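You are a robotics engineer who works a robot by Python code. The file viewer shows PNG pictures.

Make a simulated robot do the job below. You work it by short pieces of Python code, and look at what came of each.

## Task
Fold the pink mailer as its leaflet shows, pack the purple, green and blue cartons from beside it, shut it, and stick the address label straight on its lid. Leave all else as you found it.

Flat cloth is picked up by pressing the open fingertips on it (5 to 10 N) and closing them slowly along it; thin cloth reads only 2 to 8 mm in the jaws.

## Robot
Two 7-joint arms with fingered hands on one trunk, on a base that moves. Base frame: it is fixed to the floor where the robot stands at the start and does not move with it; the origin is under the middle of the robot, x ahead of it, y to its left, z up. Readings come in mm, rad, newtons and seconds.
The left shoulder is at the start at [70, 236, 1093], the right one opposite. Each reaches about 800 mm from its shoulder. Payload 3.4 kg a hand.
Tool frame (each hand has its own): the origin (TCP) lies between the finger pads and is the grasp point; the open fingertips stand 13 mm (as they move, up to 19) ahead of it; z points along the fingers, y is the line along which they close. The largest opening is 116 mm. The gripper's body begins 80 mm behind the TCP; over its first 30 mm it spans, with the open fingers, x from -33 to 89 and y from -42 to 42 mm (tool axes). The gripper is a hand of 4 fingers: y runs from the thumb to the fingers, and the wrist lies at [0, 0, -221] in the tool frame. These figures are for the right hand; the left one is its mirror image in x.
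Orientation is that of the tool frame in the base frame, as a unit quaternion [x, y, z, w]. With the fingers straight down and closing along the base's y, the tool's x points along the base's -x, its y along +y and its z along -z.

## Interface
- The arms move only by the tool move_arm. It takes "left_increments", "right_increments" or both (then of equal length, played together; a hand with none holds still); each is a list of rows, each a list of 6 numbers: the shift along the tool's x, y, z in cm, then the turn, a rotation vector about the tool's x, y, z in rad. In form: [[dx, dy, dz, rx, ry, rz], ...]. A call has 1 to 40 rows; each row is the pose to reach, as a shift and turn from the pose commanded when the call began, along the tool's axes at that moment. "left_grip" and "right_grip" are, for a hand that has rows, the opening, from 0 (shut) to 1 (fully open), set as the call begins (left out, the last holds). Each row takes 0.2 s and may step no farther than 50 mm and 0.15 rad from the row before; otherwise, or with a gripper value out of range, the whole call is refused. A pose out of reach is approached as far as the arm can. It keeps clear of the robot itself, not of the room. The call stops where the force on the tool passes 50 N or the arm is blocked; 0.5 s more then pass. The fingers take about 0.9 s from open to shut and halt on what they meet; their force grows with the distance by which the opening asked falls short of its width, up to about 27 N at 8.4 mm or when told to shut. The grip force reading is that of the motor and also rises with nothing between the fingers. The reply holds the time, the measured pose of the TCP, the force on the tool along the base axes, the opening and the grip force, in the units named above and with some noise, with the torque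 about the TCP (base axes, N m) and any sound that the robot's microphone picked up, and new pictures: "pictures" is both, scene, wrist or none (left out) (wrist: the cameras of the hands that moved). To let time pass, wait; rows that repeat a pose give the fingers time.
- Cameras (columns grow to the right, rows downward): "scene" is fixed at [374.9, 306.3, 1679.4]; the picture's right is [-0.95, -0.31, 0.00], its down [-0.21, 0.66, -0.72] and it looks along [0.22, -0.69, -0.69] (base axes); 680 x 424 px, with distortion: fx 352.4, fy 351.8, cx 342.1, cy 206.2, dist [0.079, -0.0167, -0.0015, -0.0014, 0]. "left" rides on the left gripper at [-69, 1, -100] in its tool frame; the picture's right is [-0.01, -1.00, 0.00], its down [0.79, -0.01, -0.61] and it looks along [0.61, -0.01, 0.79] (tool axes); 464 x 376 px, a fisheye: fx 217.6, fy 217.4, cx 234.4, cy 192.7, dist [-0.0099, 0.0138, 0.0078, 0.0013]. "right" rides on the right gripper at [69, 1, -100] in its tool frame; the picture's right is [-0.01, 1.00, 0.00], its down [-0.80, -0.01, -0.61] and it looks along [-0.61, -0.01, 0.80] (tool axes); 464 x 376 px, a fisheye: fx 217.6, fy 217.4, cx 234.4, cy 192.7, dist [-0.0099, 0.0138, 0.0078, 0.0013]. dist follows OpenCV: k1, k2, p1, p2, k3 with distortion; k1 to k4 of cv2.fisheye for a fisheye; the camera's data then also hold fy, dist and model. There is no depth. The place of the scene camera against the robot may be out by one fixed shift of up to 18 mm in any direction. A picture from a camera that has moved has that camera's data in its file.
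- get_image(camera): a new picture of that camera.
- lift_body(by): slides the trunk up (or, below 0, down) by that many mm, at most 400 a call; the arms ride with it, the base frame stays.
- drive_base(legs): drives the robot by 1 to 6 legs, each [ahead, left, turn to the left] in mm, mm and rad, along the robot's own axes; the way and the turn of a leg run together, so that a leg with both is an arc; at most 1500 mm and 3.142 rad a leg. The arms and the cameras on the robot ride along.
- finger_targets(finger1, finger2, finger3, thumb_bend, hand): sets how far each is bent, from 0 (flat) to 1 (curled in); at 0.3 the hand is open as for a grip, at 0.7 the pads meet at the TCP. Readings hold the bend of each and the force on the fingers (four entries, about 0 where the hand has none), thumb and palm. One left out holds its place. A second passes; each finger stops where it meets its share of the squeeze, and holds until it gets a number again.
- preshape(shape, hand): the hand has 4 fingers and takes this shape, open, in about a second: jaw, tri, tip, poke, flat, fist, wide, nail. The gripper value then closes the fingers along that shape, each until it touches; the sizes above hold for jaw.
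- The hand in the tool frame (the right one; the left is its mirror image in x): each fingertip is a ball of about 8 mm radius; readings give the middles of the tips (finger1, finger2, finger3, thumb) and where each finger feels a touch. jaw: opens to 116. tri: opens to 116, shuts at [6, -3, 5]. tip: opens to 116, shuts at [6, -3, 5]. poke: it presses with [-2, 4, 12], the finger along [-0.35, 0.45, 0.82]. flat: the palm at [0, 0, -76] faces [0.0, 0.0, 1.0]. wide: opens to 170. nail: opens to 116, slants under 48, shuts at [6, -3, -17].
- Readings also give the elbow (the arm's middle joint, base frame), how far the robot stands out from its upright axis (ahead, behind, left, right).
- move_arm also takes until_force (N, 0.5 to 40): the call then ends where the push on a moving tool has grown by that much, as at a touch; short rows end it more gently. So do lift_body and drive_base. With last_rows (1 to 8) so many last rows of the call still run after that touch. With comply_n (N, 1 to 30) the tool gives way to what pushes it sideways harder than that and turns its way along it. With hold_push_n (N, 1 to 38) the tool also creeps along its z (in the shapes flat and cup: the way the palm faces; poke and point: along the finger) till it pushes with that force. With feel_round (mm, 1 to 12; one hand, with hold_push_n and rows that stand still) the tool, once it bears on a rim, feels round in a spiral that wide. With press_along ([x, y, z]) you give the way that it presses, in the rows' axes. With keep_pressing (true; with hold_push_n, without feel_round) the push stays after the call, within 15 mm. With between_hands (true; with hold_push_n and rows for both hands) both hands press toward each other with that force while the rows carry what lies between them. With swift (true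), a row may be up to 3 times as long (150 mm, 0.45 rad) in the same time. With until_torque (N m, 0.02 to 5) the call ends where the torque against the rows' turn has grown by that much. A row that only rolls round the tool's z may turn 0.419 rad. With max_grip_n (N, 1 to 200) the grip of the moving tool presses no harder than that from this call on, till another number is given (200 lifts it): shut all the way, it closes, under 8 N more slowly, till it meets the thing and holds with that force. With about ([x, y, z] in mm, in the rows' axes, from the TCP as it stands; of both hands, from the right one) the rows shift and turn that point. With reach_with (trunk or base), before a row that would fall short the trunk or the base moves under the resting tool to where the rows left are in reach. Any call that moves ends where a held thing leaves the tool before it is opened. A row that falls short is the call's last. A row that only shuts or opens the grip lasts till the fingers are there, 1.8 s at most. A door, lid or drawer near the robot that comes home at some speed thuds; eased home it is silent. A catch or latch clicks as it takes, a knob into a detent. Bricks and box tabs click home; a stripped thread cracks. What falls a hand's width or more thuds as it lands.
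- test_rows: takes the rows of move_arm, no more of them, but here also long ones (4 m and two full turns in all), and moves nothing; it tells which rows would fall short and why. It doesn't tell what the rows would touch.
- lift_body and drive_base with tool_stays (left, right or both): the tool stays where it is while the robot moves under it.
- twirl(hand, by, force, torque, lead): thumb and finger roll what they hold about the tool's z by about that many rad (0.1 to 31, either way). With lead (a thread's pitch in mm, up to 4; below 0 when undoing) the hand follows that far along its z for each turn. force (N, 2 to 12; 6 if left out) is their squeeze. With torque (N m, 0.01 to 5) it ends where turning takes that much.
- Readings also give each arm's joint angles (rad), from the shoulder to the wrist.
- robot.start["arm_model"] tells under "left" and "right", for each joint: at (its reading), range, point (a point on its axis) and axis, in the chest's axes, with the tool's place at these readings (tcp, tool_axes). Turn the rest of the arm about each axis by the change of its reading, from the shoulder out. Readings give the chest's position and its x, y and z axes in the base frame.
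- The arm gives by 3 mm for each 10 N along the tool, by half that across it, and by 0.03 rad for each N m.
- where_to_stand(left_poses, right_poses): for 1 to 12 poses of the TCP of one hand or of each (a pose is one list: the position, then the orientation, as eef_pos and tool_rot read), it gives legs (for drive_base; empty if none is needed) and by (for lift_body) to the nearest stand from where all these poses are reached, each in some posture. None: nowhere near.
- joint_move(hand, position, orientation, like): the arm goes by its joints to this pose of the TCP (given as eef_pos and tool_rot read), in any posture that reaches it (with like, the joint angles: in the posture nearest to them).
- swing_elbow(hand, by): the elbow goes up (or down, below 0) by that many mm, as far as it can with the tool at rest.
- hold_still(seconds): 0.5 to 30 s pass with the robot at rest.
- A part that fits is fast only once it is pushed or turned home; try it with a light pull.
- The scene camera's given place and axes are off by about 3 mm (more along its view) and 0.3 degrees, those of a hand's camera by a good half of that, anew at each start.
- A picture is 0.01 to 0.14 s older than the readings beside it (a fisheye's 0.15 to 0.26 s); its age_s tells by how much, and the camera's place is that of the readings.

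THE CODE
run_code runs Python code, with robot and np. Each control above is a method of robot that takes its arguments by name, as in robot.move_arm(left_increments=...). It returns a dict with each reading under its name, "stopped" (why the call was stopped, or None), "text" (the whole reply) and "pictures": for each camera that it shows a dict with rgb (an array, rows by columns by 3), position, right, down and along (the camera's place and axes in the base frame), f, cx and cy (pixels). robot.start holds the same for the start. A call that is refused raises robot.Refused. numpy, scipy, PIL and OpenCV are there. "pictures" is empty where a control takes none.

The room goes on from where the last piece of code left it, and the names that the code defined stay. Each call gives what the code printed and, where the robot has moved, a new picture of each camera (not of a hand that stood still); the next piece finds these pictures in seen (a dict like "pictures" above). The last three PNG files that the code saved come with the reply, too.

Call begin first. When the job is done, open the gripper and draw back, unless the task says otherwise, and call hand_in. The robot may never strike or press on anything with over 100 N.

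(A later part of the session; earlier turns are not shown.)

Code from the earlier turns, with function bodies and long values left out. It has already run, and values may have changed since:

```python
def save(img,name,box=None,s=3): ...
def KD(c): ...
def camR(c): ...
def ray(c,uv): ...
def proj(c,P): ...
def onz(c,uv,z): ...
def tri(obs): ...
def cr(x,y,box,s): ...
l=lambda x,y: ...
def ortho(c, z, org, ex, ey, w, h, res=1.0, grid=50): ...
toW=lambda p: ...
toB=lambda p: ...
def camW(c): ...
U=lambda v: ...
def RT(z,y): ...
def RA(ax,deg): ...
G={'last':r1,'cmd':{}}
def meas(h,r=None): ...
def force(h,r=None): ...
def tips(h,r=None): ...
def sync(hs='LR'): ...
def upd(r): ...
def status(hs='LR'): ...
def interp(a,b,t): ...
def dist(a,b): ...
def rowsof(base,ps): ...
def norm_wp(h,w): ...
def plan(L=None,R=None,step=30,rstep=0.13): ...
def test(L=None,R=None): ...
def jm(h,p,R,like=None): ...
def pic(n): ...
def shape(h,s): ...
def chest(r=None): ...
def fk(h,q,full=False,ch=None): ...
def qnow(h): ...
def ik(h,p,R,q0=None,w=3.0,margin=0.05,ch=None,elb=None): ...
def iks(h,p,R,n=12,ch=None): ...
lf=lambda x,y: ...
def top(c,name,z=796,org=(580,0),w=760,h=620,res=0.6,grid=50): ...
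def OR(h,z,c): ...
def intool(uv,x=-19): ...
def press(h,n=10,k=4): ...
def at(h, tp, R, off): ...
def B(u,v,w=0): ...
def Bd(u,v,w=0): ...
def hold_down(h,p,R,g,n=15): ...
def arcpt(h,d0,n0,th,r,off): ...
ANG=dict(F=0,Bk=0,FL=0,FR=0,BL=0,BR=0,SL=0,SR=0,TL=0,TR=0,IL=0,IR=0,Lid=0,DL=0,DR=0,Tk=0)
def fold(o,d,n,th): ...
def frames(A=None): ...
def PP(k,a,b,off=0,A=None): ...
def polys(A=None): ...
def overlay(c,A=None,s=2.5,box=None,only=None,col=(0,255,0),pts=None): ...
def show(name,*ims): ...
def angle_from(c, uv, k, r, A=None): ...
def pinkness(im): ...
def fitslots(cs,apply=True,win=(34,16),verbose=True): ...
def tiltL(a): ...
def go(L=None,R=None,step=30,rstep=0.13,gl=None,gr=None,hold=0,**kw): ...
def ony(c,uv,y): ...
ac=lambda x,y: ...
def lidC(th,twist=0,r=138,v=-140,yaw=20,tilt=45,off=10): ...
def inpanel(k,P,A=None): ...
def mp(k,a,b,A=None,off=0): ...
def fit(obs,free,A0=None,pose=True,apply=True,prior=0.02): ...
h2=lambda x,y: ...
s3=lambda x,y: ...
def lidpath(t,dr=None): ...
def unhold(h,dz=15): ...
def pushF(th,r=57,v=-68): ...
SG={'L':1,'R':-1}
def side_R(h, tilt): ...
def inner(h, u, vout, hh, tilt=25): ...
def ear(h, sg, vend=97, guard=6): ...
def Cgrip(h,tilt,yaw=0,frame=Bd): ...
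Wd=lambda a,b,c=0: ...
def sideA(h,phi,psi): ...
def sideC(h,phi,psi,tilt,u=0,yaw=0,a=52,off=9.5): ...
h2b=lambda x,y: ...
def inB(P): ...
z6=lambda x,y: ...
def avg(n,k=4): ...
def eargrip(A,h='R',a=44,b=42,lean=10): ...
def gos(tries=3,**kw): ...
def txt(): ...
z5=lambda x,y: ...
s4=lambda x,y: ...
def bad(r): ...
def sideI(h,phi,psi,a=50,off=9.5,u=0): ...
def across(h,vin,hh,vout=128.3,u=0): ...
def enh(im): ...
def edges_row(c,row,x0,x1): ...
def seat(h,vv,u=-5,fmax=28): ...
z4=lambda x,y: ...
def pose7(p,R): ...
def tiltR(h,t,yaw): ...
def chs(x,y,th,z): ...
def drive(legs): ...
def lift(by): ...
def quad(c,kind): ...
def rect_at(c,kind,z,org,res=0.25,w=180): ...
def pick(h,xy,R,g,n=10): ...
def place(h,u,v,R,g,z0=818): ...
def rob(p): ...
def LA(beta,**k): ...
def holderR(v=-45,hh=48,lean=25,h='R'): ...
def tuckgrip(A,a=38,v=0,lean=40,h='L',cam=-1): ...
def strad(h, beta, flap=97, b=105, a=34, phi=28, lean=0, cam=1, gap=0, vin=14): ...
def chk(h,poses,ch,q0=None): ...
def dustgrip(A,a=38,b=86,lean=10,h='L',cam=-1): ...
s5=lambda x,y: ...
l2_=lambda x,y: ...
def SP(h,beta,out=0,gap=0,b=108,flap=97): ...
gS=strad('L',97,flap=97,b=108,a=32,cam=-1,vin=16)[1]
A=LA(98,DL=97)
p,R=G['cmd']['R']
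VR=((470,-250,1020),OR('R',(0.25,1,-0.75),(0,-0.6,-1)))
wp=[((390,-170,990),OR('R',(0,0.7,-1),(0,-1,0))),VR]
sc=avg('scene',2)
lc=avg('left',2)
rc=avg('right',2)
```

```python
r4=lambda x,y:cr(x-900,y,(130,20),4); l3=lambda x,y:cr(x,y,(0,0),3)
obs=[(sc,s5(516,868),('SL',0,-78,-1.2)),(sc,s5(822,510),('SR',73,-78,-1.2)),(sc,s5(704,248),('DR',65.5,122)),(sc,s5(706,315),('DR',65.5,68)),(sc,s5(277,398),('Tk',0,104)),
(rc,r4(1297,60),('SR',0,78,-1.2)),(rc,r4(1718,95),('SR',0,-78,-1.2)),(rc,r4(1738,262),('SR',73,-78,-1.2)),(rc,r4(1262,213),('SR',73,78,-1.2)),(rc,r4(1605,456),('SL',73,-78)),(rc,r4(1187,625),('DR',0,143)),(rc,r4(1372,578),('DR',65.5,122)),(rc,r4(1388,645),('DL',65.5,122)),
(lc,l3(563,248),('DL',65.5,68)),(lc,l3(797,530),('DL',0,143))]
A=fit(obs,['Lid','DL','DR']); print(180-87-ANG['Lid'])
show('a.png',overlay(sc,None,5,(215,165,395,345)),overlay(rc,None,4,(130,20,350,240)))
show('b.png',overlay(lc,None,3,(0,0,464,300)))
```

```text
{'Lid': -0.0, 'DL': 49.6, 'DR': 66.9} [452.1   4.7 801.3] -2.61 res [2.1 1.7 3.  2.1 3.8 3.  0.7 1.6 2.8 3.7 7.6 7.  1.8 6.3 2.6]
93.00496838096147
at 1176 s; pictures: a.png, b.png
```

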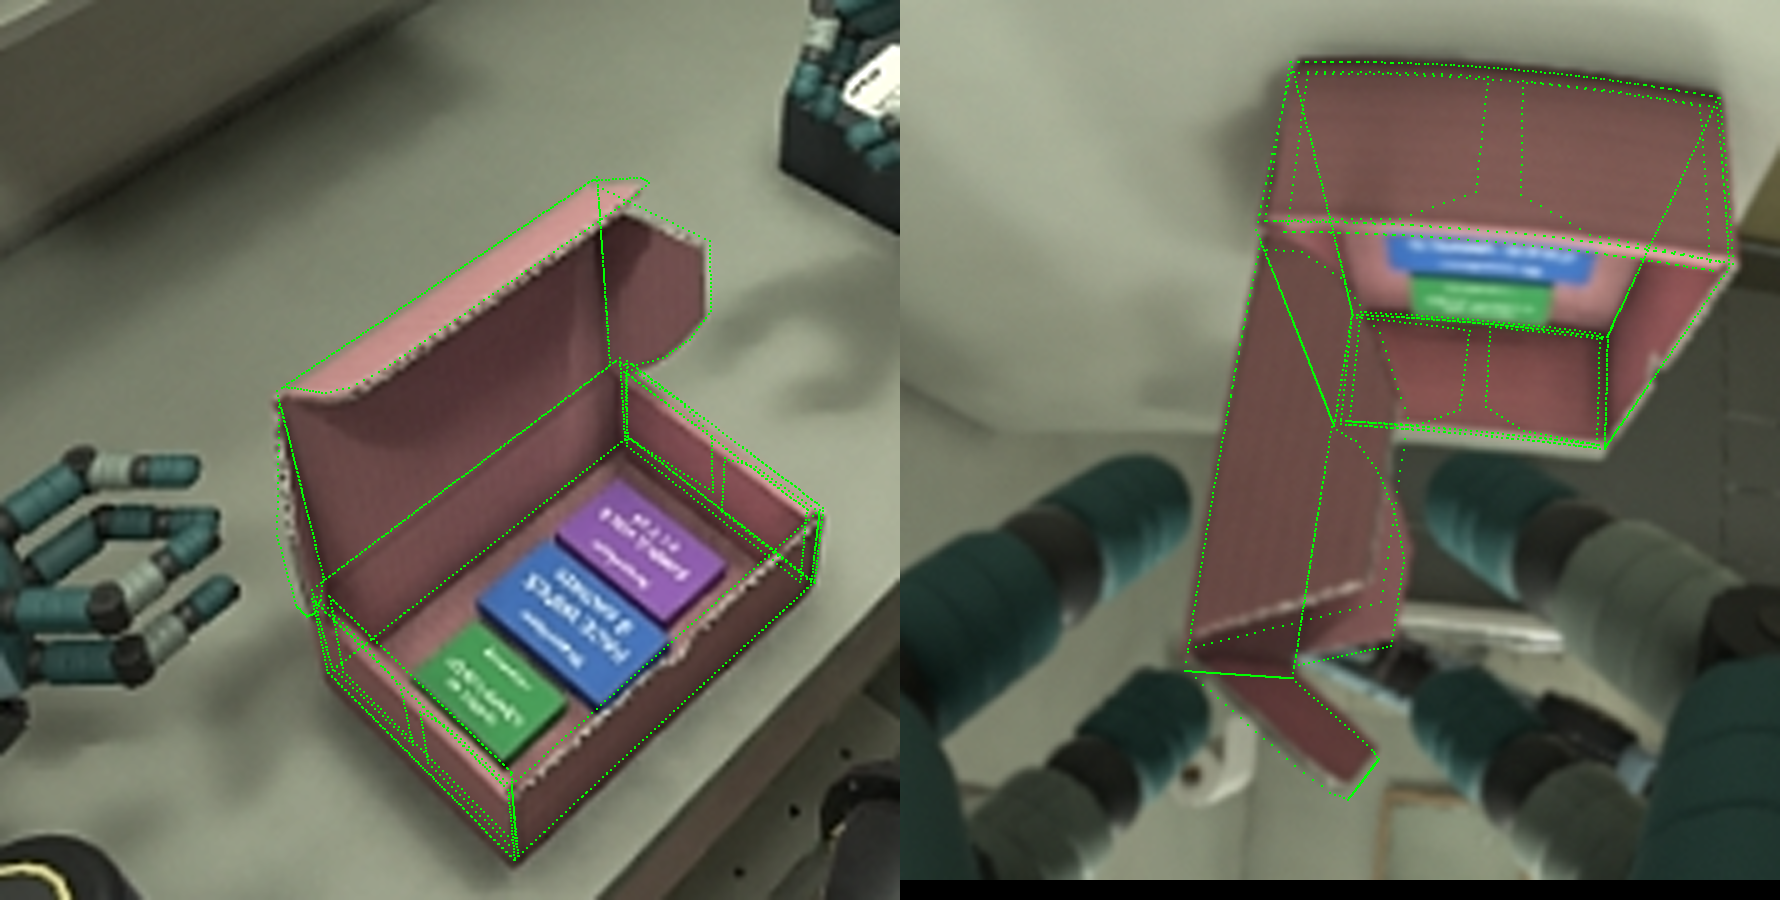

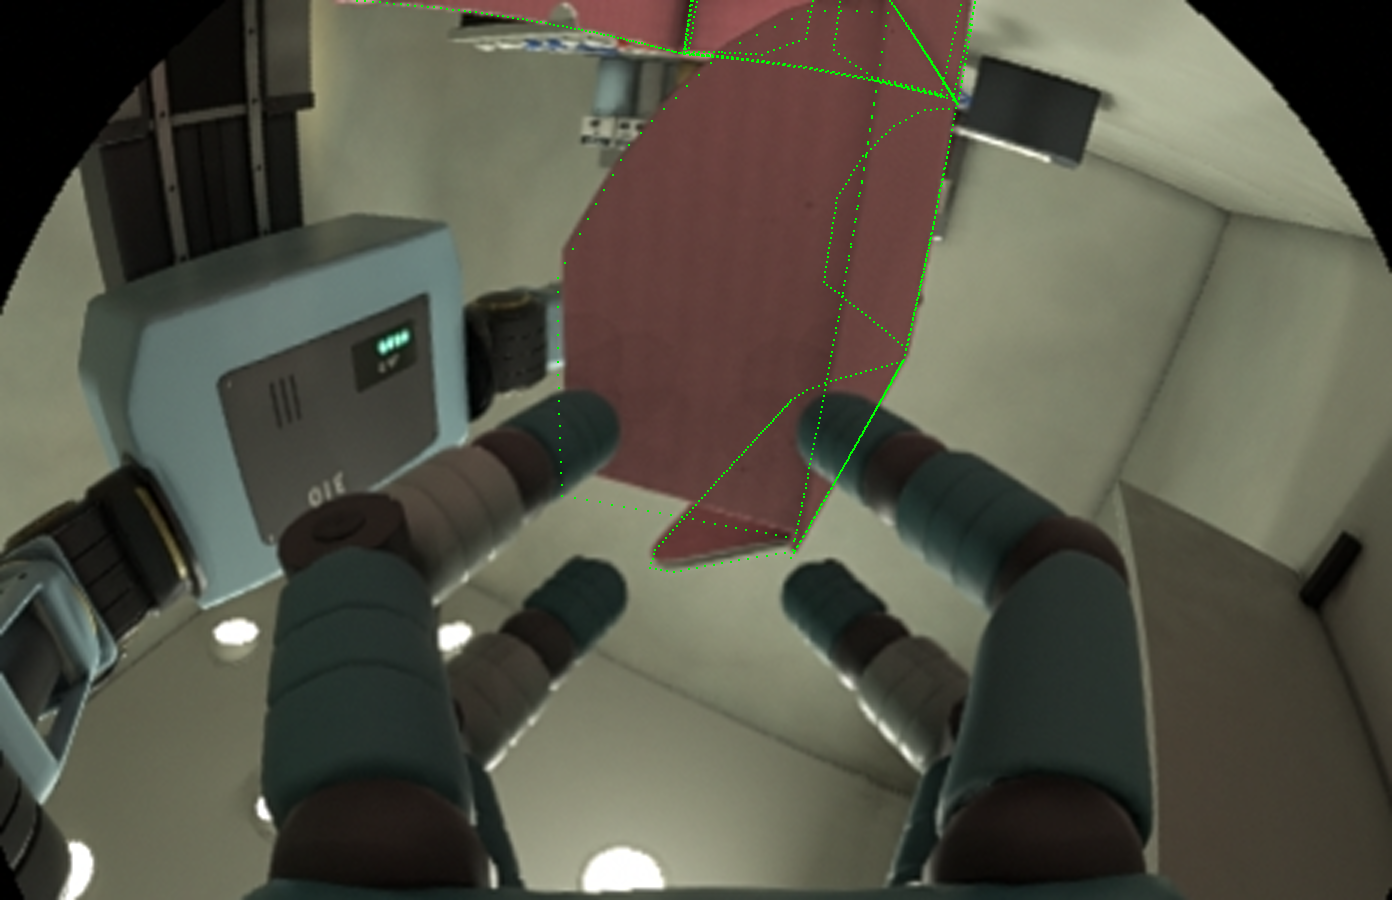

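```python
be=93; bb=111
test(L=[SP('L',be,50,5,bb),SP('L',be,0,1,bb)],R=[SP('R',be,62,5,bb),SP('R',be,0,1,bb)])
r=gos(R=[SP('R',be,85,-5,bb),SP('R',be,50,5,bb)],L=[SP('L',be,55,5,bb),SP('L',be,50,5,bb)],step=15,hold=2)
def rep(tag=''):
    print(tag,'FL',force('L'),'FR',force('R'),G['last']['left_finger forces'],G['last']['right_finger forces'])
    for h in 'LR': print('    ',h,np.round([inpanel('Lid',t)[0] for t in tips(h)],1).tolist())
rep()
if not bad(r):
  for oL,oR,gap in ((36,26,4),(20,10,3),(10,2,2),(0,0,1)):
    r=go(L=SP('L',be,oL,gap,bb),R=SP('R',be,oR,gap,bb),step=3,hold=1,until_force=5); rep((oL,oR))
    if bad(r): break
sc=avg('scene',2); lc=avg('left',2); rc=avg('right',2); A=LA(be,DL=97,DR=97)
show('a.png',overlay(sc,A,5,(215,165,395,345)),overlay(sc,A,5,(215,165,395,345),only=[]))
show('b.png',overlay(lc,A,2),overlay(rc,A,2))
```

```text
every row is in reach
left fingertips at the last pose, as now bent (base frame): [[683.0, -153.0, 968.0], [684.0, -153.0, 1006.0], [712.0, -192.0, 1004.0], [710.0, -191.0, 966.0]]
right fingertips at the last pose, as now bent (base frame): [[579.0, -353.0, 970.0], [580.0, -355.0, 1008.0], [628.0, -354.0, 1006.0], [627.0, -353.0, 969.0]]
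 FL [ 0.1 -0.   0.2] FR [0.5 0.  0.3] [0.0, 0.0, 0.0, 0.0, 0.0, 0.0] [0.0, 0.0, 0.1, 0.1, 0.0, 0.1]
     L [[92.0, 159.7, 28.2], [130.2, 160.5, 28.3], [130.2, 139.1, -14.4], [92.4, 138.1, -15.6]]
     R [[91.5, -162.3, 28.2], [129.0, -163.1, 28.3], [128.4, -141.0, -13.6], [92.3, -141.0, -14.1]]
(36, 26) FL [ 1.2 -0.1  0.8] FR [ 0.1 -0.4 -0.4] [0.0, 0.0, 0.1, 0.0, 0.0, 0.1] [0.1, 0.0, 0.0, 0.1, 0.0, 0.0]
     L [[92.3, 148.2, 30.1], [130.5, 149.0, 30.1], [130.3, 127.5, -12.6], [92.6, 126.5, -13.6]]
     R [[91.8, -138.8, 28.9], [129.3, -139.6, 28.9], [128.6, -117.4, -13.0], [92.5, -117.4, -13.4]]
(20, 10) FL [0.8 2.1 0.3] FR [ 0.3 -1.6  0.5] [0.1, 0.8, 0.0, 0.0, 0.1, 0.0] [0.2, 0.5, 0.1, 0.0, 0.0, 0.0]
     L [[91.8, 134.4, 29.7], [130.3, 133.4, 30.6], [130.2, 112.1, -12.1], [92.5, 111.0, -13.3]]
     R [[93.4, -123.9, 29.8], [131.3, -124.2, 31.4], [130.3, -102.5, -12.0], [94.2, -102.5, -12.5]]
(10, 2) FL [ 0.4  1.7 -0.2] FR [-0.2 -1.3 -0.5] [1.6, 0.3, 0.1, 0.0, 0.0, 0.0] [0.4, 0.8, 0.0, 0.0, 0.0, 0.0]
     L [[91.8, 122.5, 31.8], [130.6, 121.7, 30.1], [130.4, 100.7, -11.3], [92.7, 99.7, -12.4]]
     R [[93.5, -115.1, 32.1], [131.4, -115.4, 33.5], [130.2, -93.7, -9.9], [94.1, -93.8, -10.2]]
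(0, 0) FL [ 0.2  1.5 -1. ] FR [ 0.2 -2.1  1.6] [1.8, 0.4, 0.0, 0.0, 0.0, 0.0] [0.9, 1.2, 0.0, 0.0, 0.0, 0.0]
     L [[91.1, 111.9, 33.5], [128.6, 112.7, 32.9], [129.1, 90.5, -9.2], [91.3, 89.6, -10.3]]
     R [[91.3, -112.6, 32.3], [129.2, -112.9, 33.8], [128.0, -91.2, -9.6], [91.9, -91.2, -10.0]]
at 1186 s; pictures: scene, right, left, a.png, b.png
```

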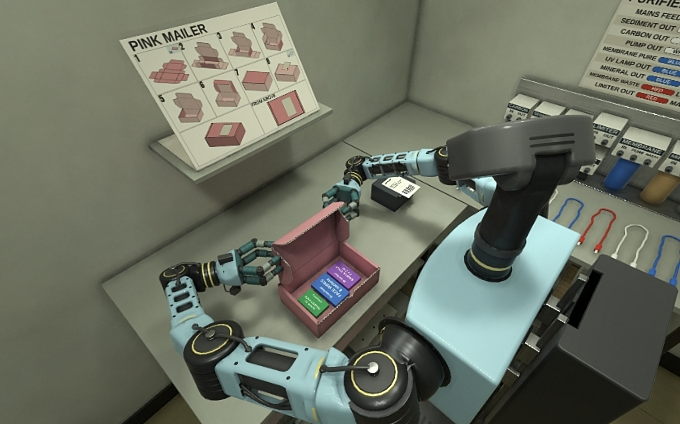

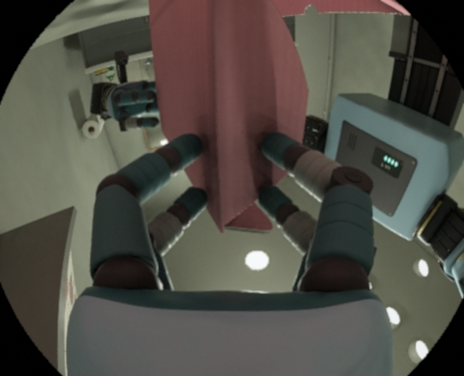

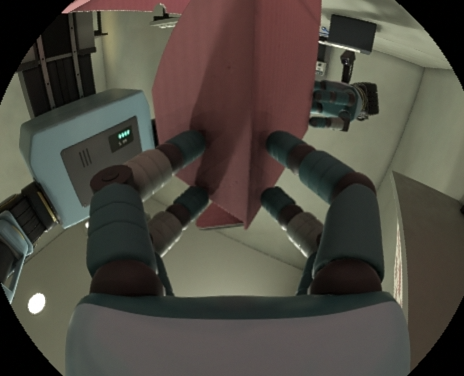

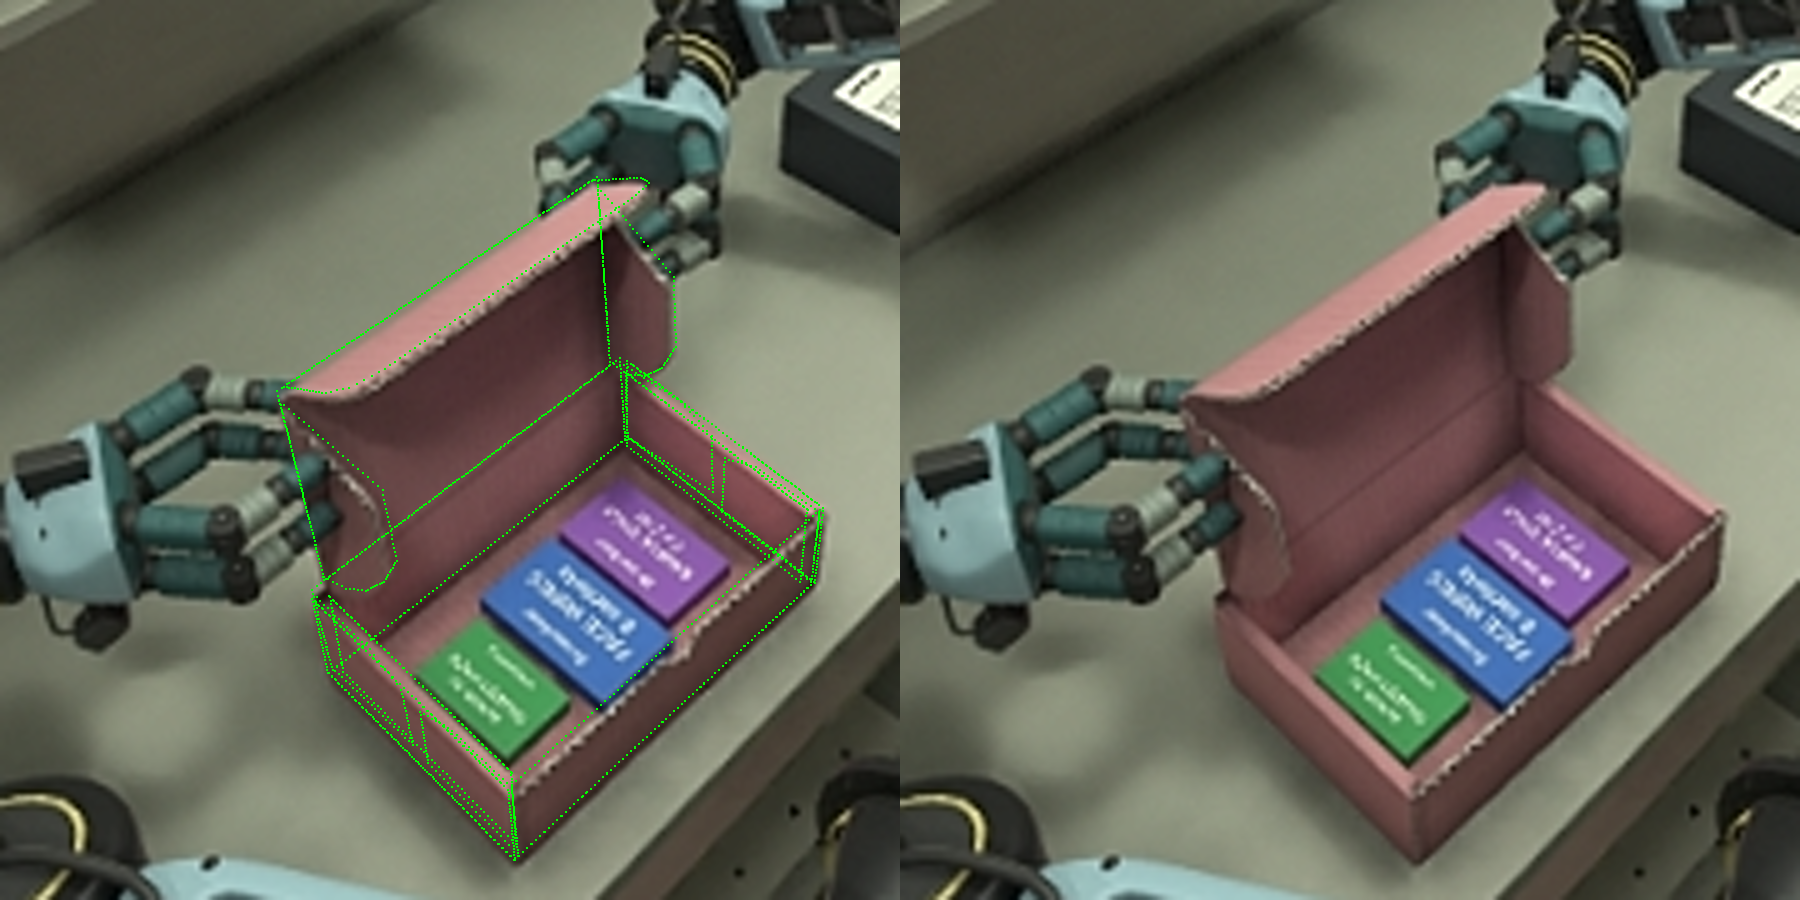

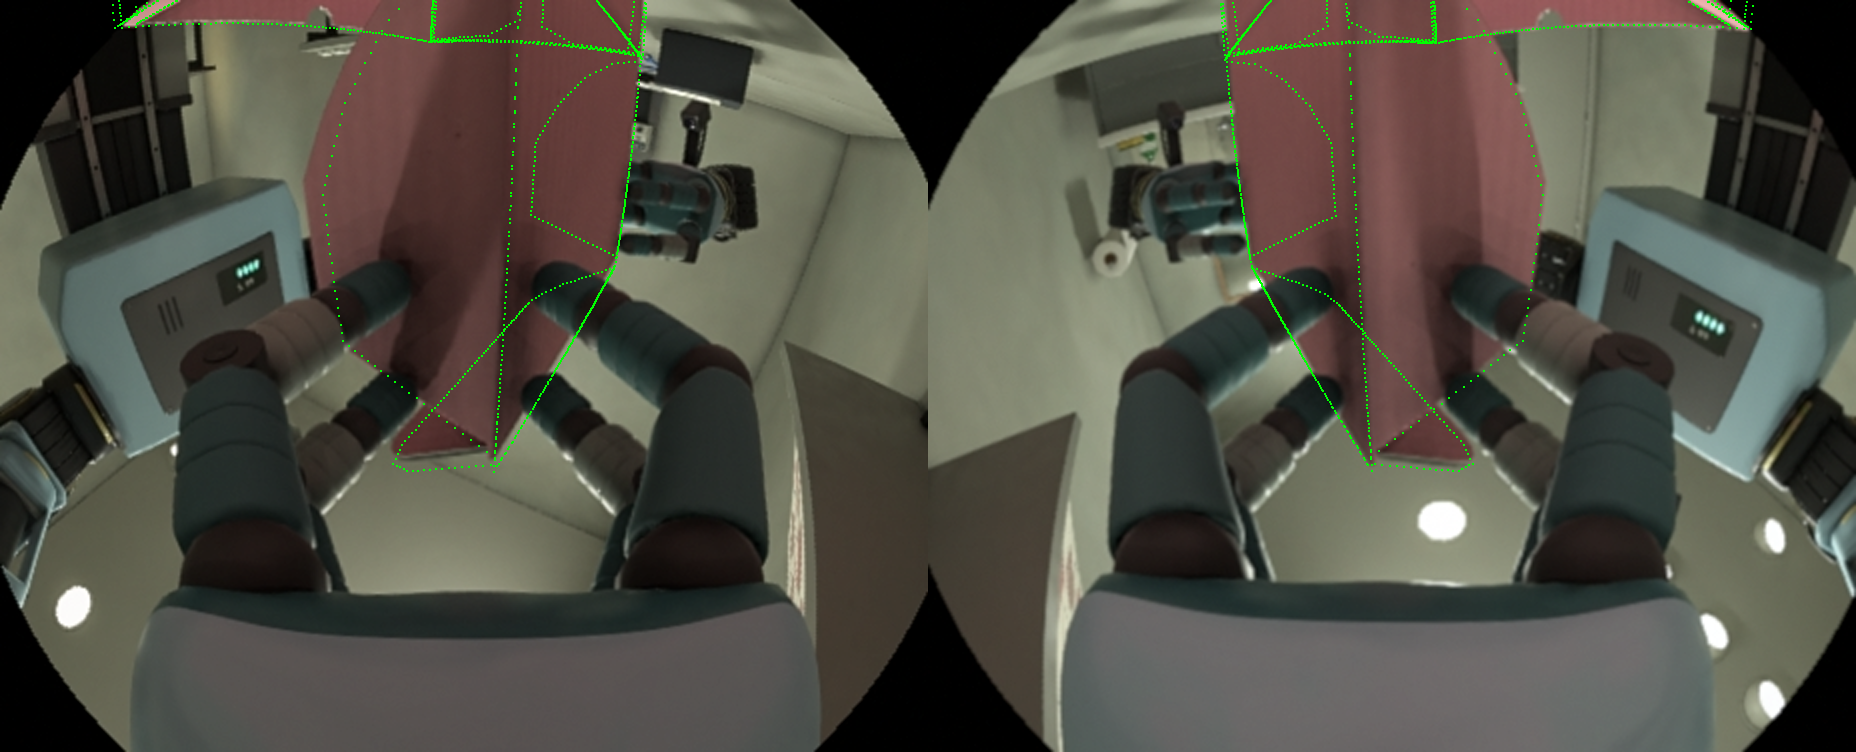

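```python
oL,oR=-4,0.5
r=go(L=SP('L',be,oL,1,bb),R=SP('R',be,oR,1,bb),step=2,hold=1,until_force=5); rep()
for be,bb in ((84,109.5),(76,108)):
    r=go(L=SP('L',be,oL,0,bb),R=SP('R',be,oR,0,bb),step=5,rstep=0.05,hold=1,until_force=5); ANG['Lid']=93-be; rep(be)
    if bad(r): break
sc=avg('scene',2); lc=avg('left',2); rc=avg('right',2); A=LA(be,DL=97,DR=97)
show('a.png',overlay(sc,A,5,(215,165,395,345)),overlay(sc,A,5,(215,165,395,345),only=[]))
show('b.png',overlay(lc,A,2),overlay(rc,A,2))
```

```text
FL [ 0.8  1.9 -0.6] FR [ 0.3 -2.2 -0.5] [1.6, 0.7, 0.0, 0.0, 0.1, 0.1] [1.1, 0.6, 0.0, 0.0, 0.0, 0.1]
     L [[92.2, 109.0, 31.4], [129.9, 109.9, 31.2], [129.9, 88.2, -10.3], [92.2, 87.2, -11.4]]
     R [[91.4, -113.0, 32.3], [129.3, -113.2, 33.8], [128.1, -91.5, -9.6], [92.0, -91.5, -10.0]]
84 FL [ 0.2  2.3 -0.3] FR [-0.7 -1.4  1.7] [1.6, 0.5, 0.0, 0.0, 0.0, 0.1] [1.4, 0.4, 0.1, 0.1, 0.0, 0.0]
     L [[90.2, 107.8, 34.6], [128.1, 109.3, 34.5], [128.5, 86.9, -7.6], [90.8, 85.9, -8.7]]
     R [[90.8, -113.1, 33.1], [128.7, -113.7, 34.7], [127.8, -92.0, -8.6], [91.7, -91.7, -9.2]]
76 FL [-0.1  2.8  1.1] FR [ 1.  -2.5  2. ] [0.9, 0.8, 0.0, 0.0, 0.0, 0.0] [1.4, 0.5, 0.6, 0.0, 0.1, 0.1]
     L [[87.9, 109.2, 33.9], [126.7, 109.7, 33.7], [127.1, 87.6, -8.6], [89.4, 86.7, -9.7]]
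     R [[89.5, -112.7, 32.1], [127.8, -113.6, 32.1], [127.0, -92.0, -9.4], [90.9, -91.6, -9.9]]
at 1191 s; pictures: scene, right, left, a.png, b.png
```

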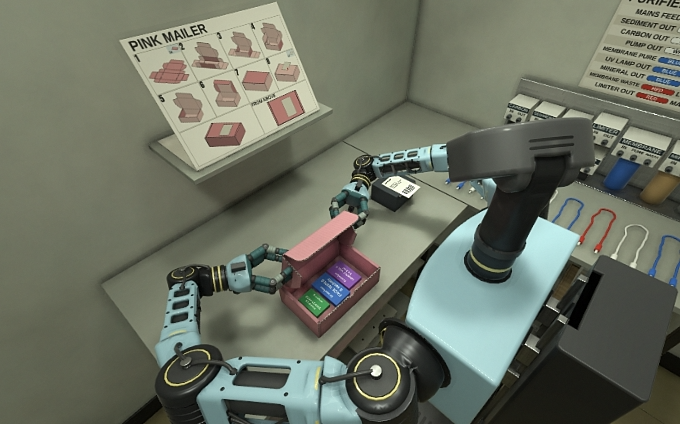

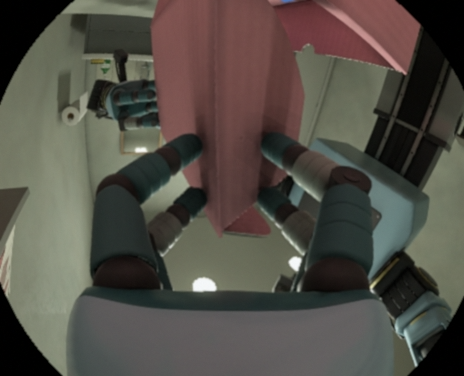

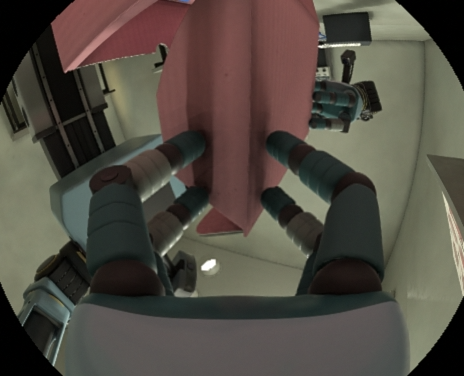

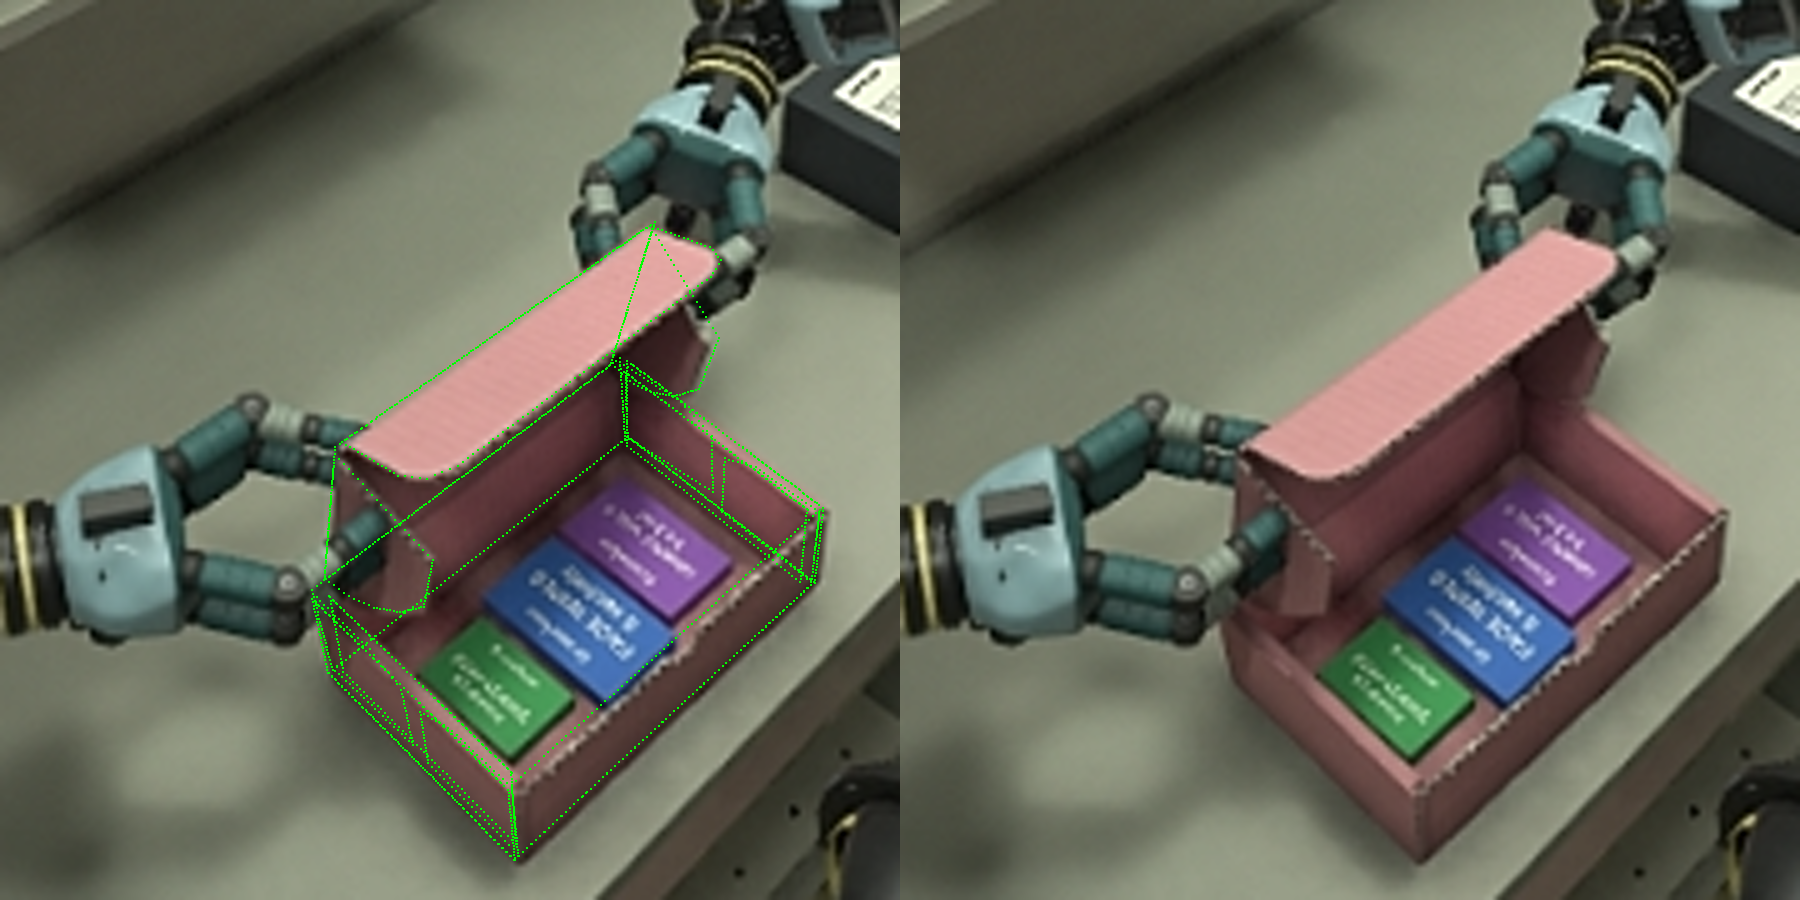

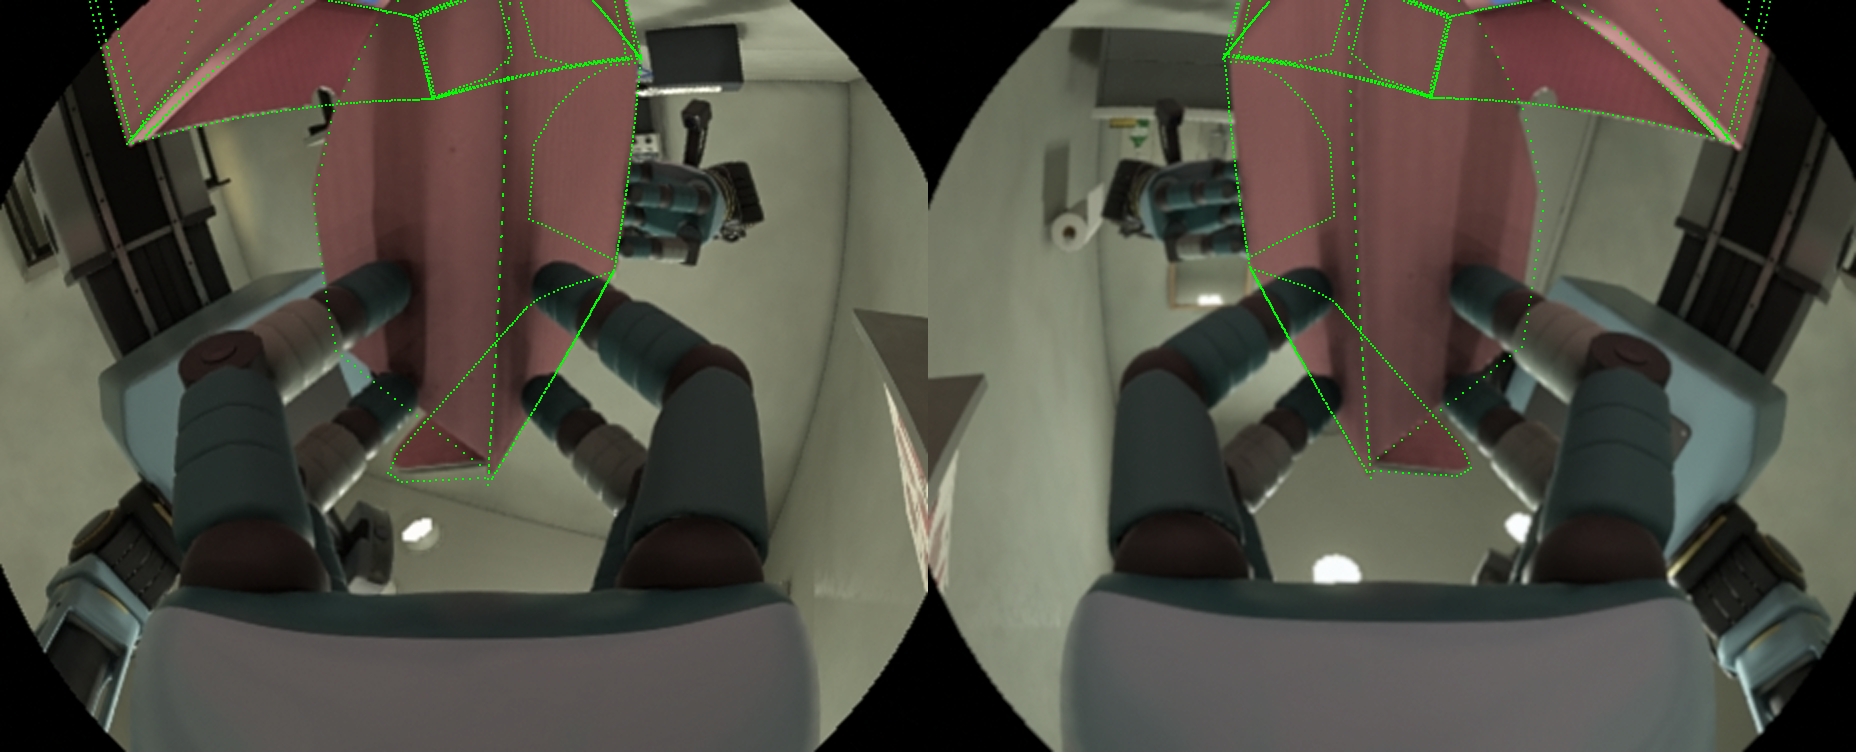

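```python
for be,bb in ((68,107),(60,106),(50,105.5),(41,105.5),(33,106)):
    r=go(L=SP('L',be,oL+0.5,0,bb),R=SP('R',be,oR+1,0,bb),step=5,rstep=0.05,hold=1,until_force=5); ANG['Lid']=93-be; rep(be)
    if bad(r): break
sc=avg('scene',2); lc=avg('left',2); rc=avg('right',2); A=LA(be,DL=97,DR=97)
show('a.png',overlay(sc,A,5,(215,165,395,345)),overlay(sc,A,5,(215,165,395,345),only=[]))
show('b.png',overlay(lc,A,2),overlay(rc,A,2))
```

```text
68 FL [-0.7  0.3  0. ] FR [-0.1 -0.8  1.1] [0.8, 0.6, 0.0, 0.0, 0.0, 0.0] [0.8, 0.6, 0.6, 0.0, 0.1, 0.1]
     L [[88.6, 108.5, 33.2], [127.4, 108.9, 33.0], [127.8, 86.8, -9.2], [90.0, 85.9, -10.4]]
     R [[88.2, -114.8, 32.4], [126.1, -114.0, 32.6], [125.9, -93.6, -10.0], [89.8, -93.3, -10.5]]
60 FL [0.3 1.1 0.6] FR [ 0.3 -1.1  1.4] [1.2, 0.4, 0.0, 0.1, 0.0, 0.1] [0.5, 0.8, 1.1, 0.0, 0.1, 0.0]
     L [[88.8, 108.8, 35.3], [127.2, 108.4, 34.4], [126.9, 87.0, -7.5], [89.2, 86.1, -8.4]]
     R [[87.6, -114.8, 34.0], [124.6, -113.3, 34.9], [124.6, -92.9, -7.8], [88.5, -92.7, -8.5]]
50 FL [-0.7  2.1  0. ] FR [-0.3 -2.3  2.3] [1.3, 0.6, 0.1, 0.0, 0.0, 0.0] [1.2, 0.7, 1.1, 0.0, 0.0, 0.1]
     L [[85.9, 110.3, 34.6], [124.3, 109.9, 33.9], [124.2, 88.8, -8.1], [86.5, 87.9, -9.3]]
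     R [[88.0, -113.6, 34.1], [125.5, -112.5, 34.0], [125.8, -92.5, -9.3], [89.1, -91.8, -9.2]]
41 FL [0.2 2.2 0.6] FR [ 0.1 -0.9  1.2] [1.0, 0.9, 0.1, 0.0, 0.1, 0.0] [0.7, 0.2, 1.2, 0.0, 0.1, 0.0]
     L [[85.5, 109.5, 32.5], [124.1, 108.5, 32.8], [124.2, 87.3, -9.2], [86.5, 86.2, -10.4]]
     R [[87.5, -116.3, 34.9], [124.9, -116.0, 35.3], [125.9, -93.9, -7.8], [88.1, -93.7, -8.1]]
33 FL [-0.2  2.   0.6] FR [-0.1 -1.3  1.9] [0.5, 0.9, 0.2, 0.0, 0.1, 0.0] [0.6, 0.5, 1.3, 0.1, 0.1, 0.0]
     L [[86.7, 109.7, 33.9], [125.3, 108.7, 34.2], [125.4, 87.5, -7.8], [87.7, 86.3, -8.9]]
     R [[88.2, -115.6, 33.1], [125.6, -115.2, 33.6], [126.6, -93.0, -9.6], [88.8, -92.8, -9.8]]
at 1200 s; pictures: scene, right, left, a.png, b.png
```

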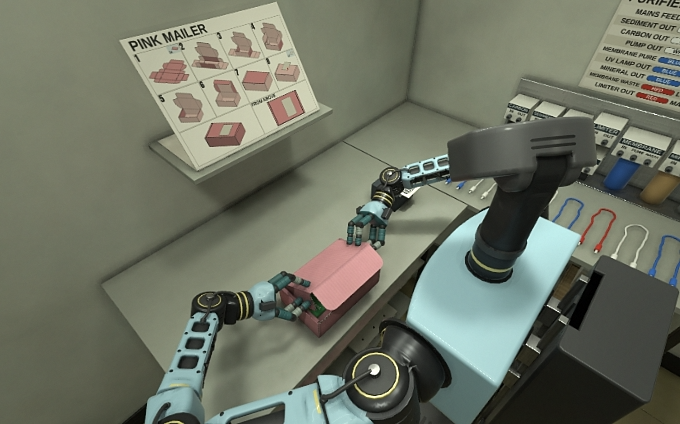

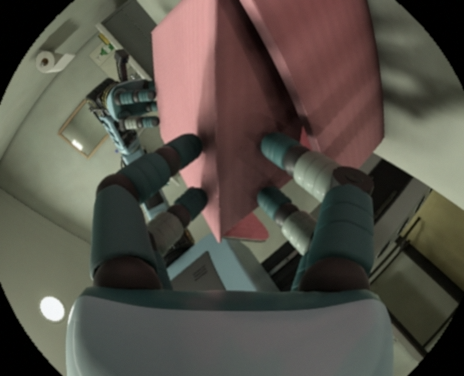

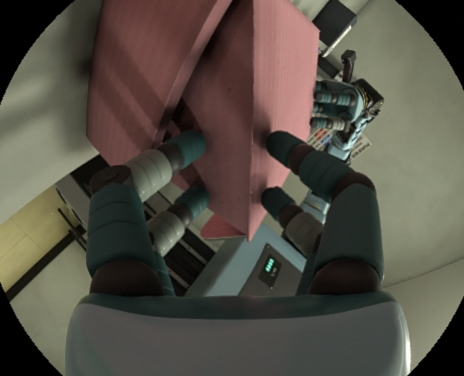

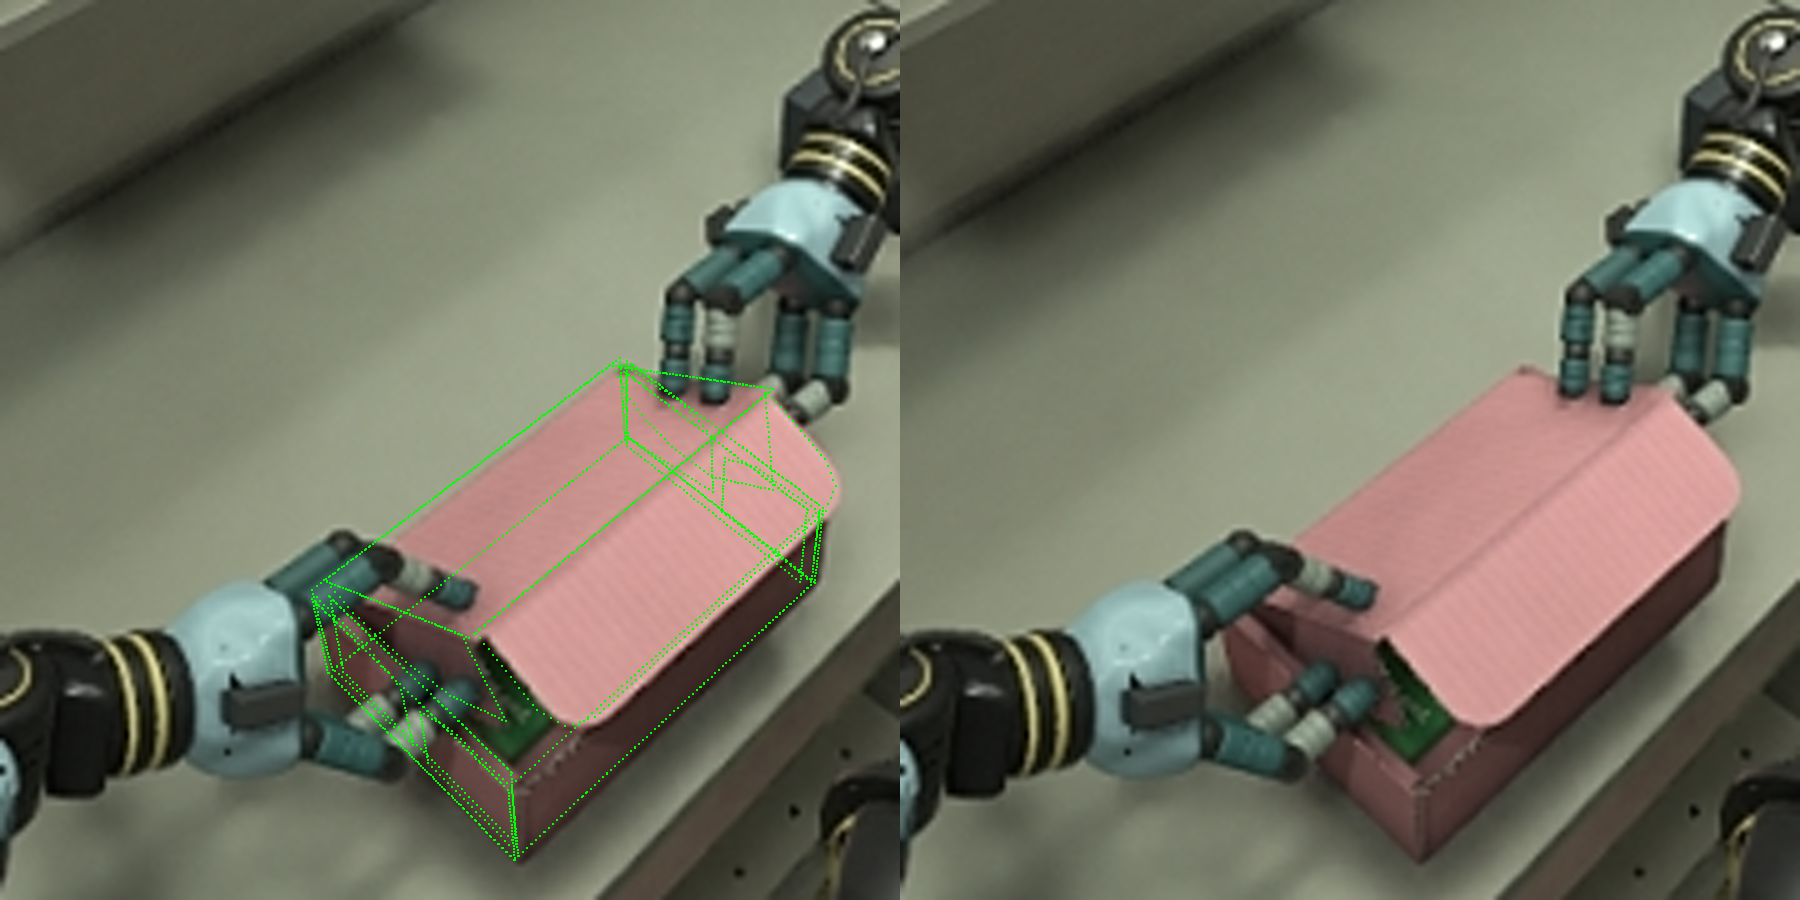

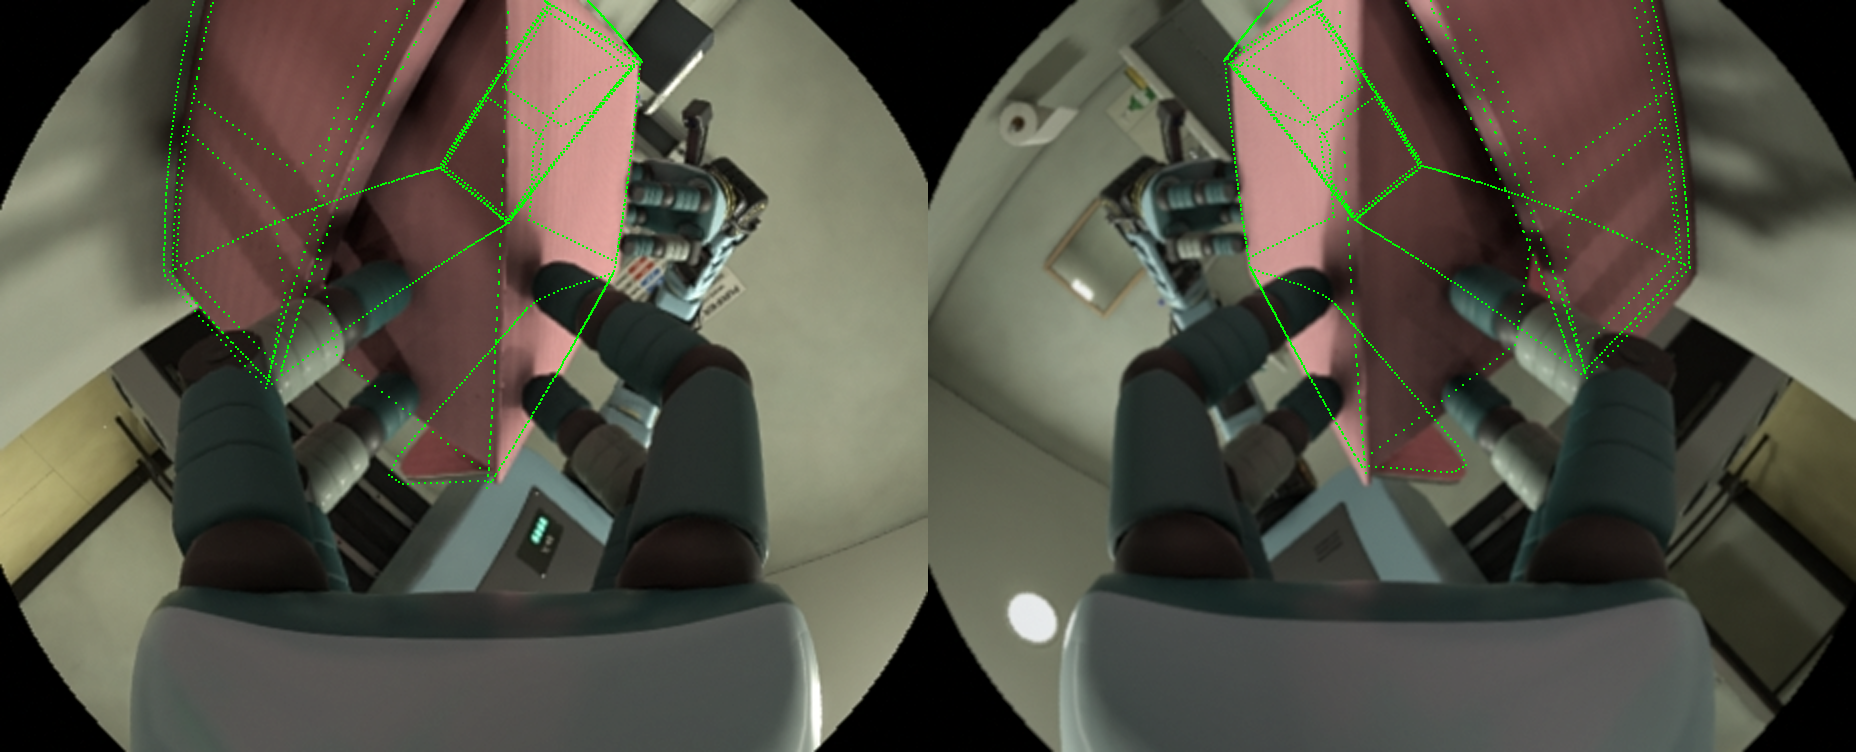

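```python
r=go(L=SP('L',33,5,0,108),R=SP('R',33,10,0,108),step=3,hold=2,until_force=5); rep()
for be in (38,44):
    r=go(L=SP('L',be,6,0,108),R=SP('R',be,11,0,108),step=4,rstep=0.04,hold=2,until_force=5); ANG['Lid']=93-be; rep(be)
sc=avg('scene',2); lc=avg('left',2); rc=avg('right',2); A=LA(be,DL=89,DR=89)
show('a.png',overlay(sc,A,5,(215,165,395,345)),overlay(sc,A,5,(215,165,395,345),only=[]))
show('b.png',overlay(lc,A,2),overlay(rc,A,2))
```

```text
FL [-0.7  0.3 -1.3] FR [1.1 0.3 0.4] [0.0, 0.1, 0.1, 0.1, 0.1, 0.0] [0.0, 0.0, 0.9, 0.0, 0.1, 0.0]
     L [[88.2, 117.5, 33.3], [126.7, 117.3, 32.6], [126.6, 96.1, -9.4], [88.9, 95.0, -10.5]]
     R [[91.5, -122.9, 35.0], [129.2, -123.8, 34.4], [129.4, -101.8, -7.8], [92.1, -101.2, -8.1]]
38 FL [-1.3 -0.3 -0.6] FR [ 0.7 -0.2  0.2] [0.0, 0.1, 0.1, 0.0, 0.0, 0.1] [0.1, 0.1, 0.3, 0.0, 0.0, 0.0]
     L [[87.6, 117.2, 34.4], [126.1, 117.1, 33.5], [125.9, 96.0, -8.5], [88.2, 94.9, -9.4]]
     R [[90.2, -124.1, 34.0], [127.9, -125.0, 33.7], [128.8, -102.7, -8.8], [91.1, -102.5, -9.2]]
44 FL [-0.8  0.3  0.7] FR [-0.1 -0.2  0.2] [0.0, 0.0, 0.1, 0.0, 0.0, 0.0] [0.0, 0.0, 0.0, 0.0, 0.0, 0.0]
     L [[87.4, 118.7, 33.9], [125.9, 118.6, 33.4], [126.1, 97.4, -8.6], [88.4, 96.3, -9.9]]
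     R [[90.2, -123.8, 33.5], [127.9, -124.8, 32.9], [128.6, -102.4, -9.5], [90.9, -102.2, -9.7]]
at 1205 s; pictures: scene, right, left, a.png, b.png
```

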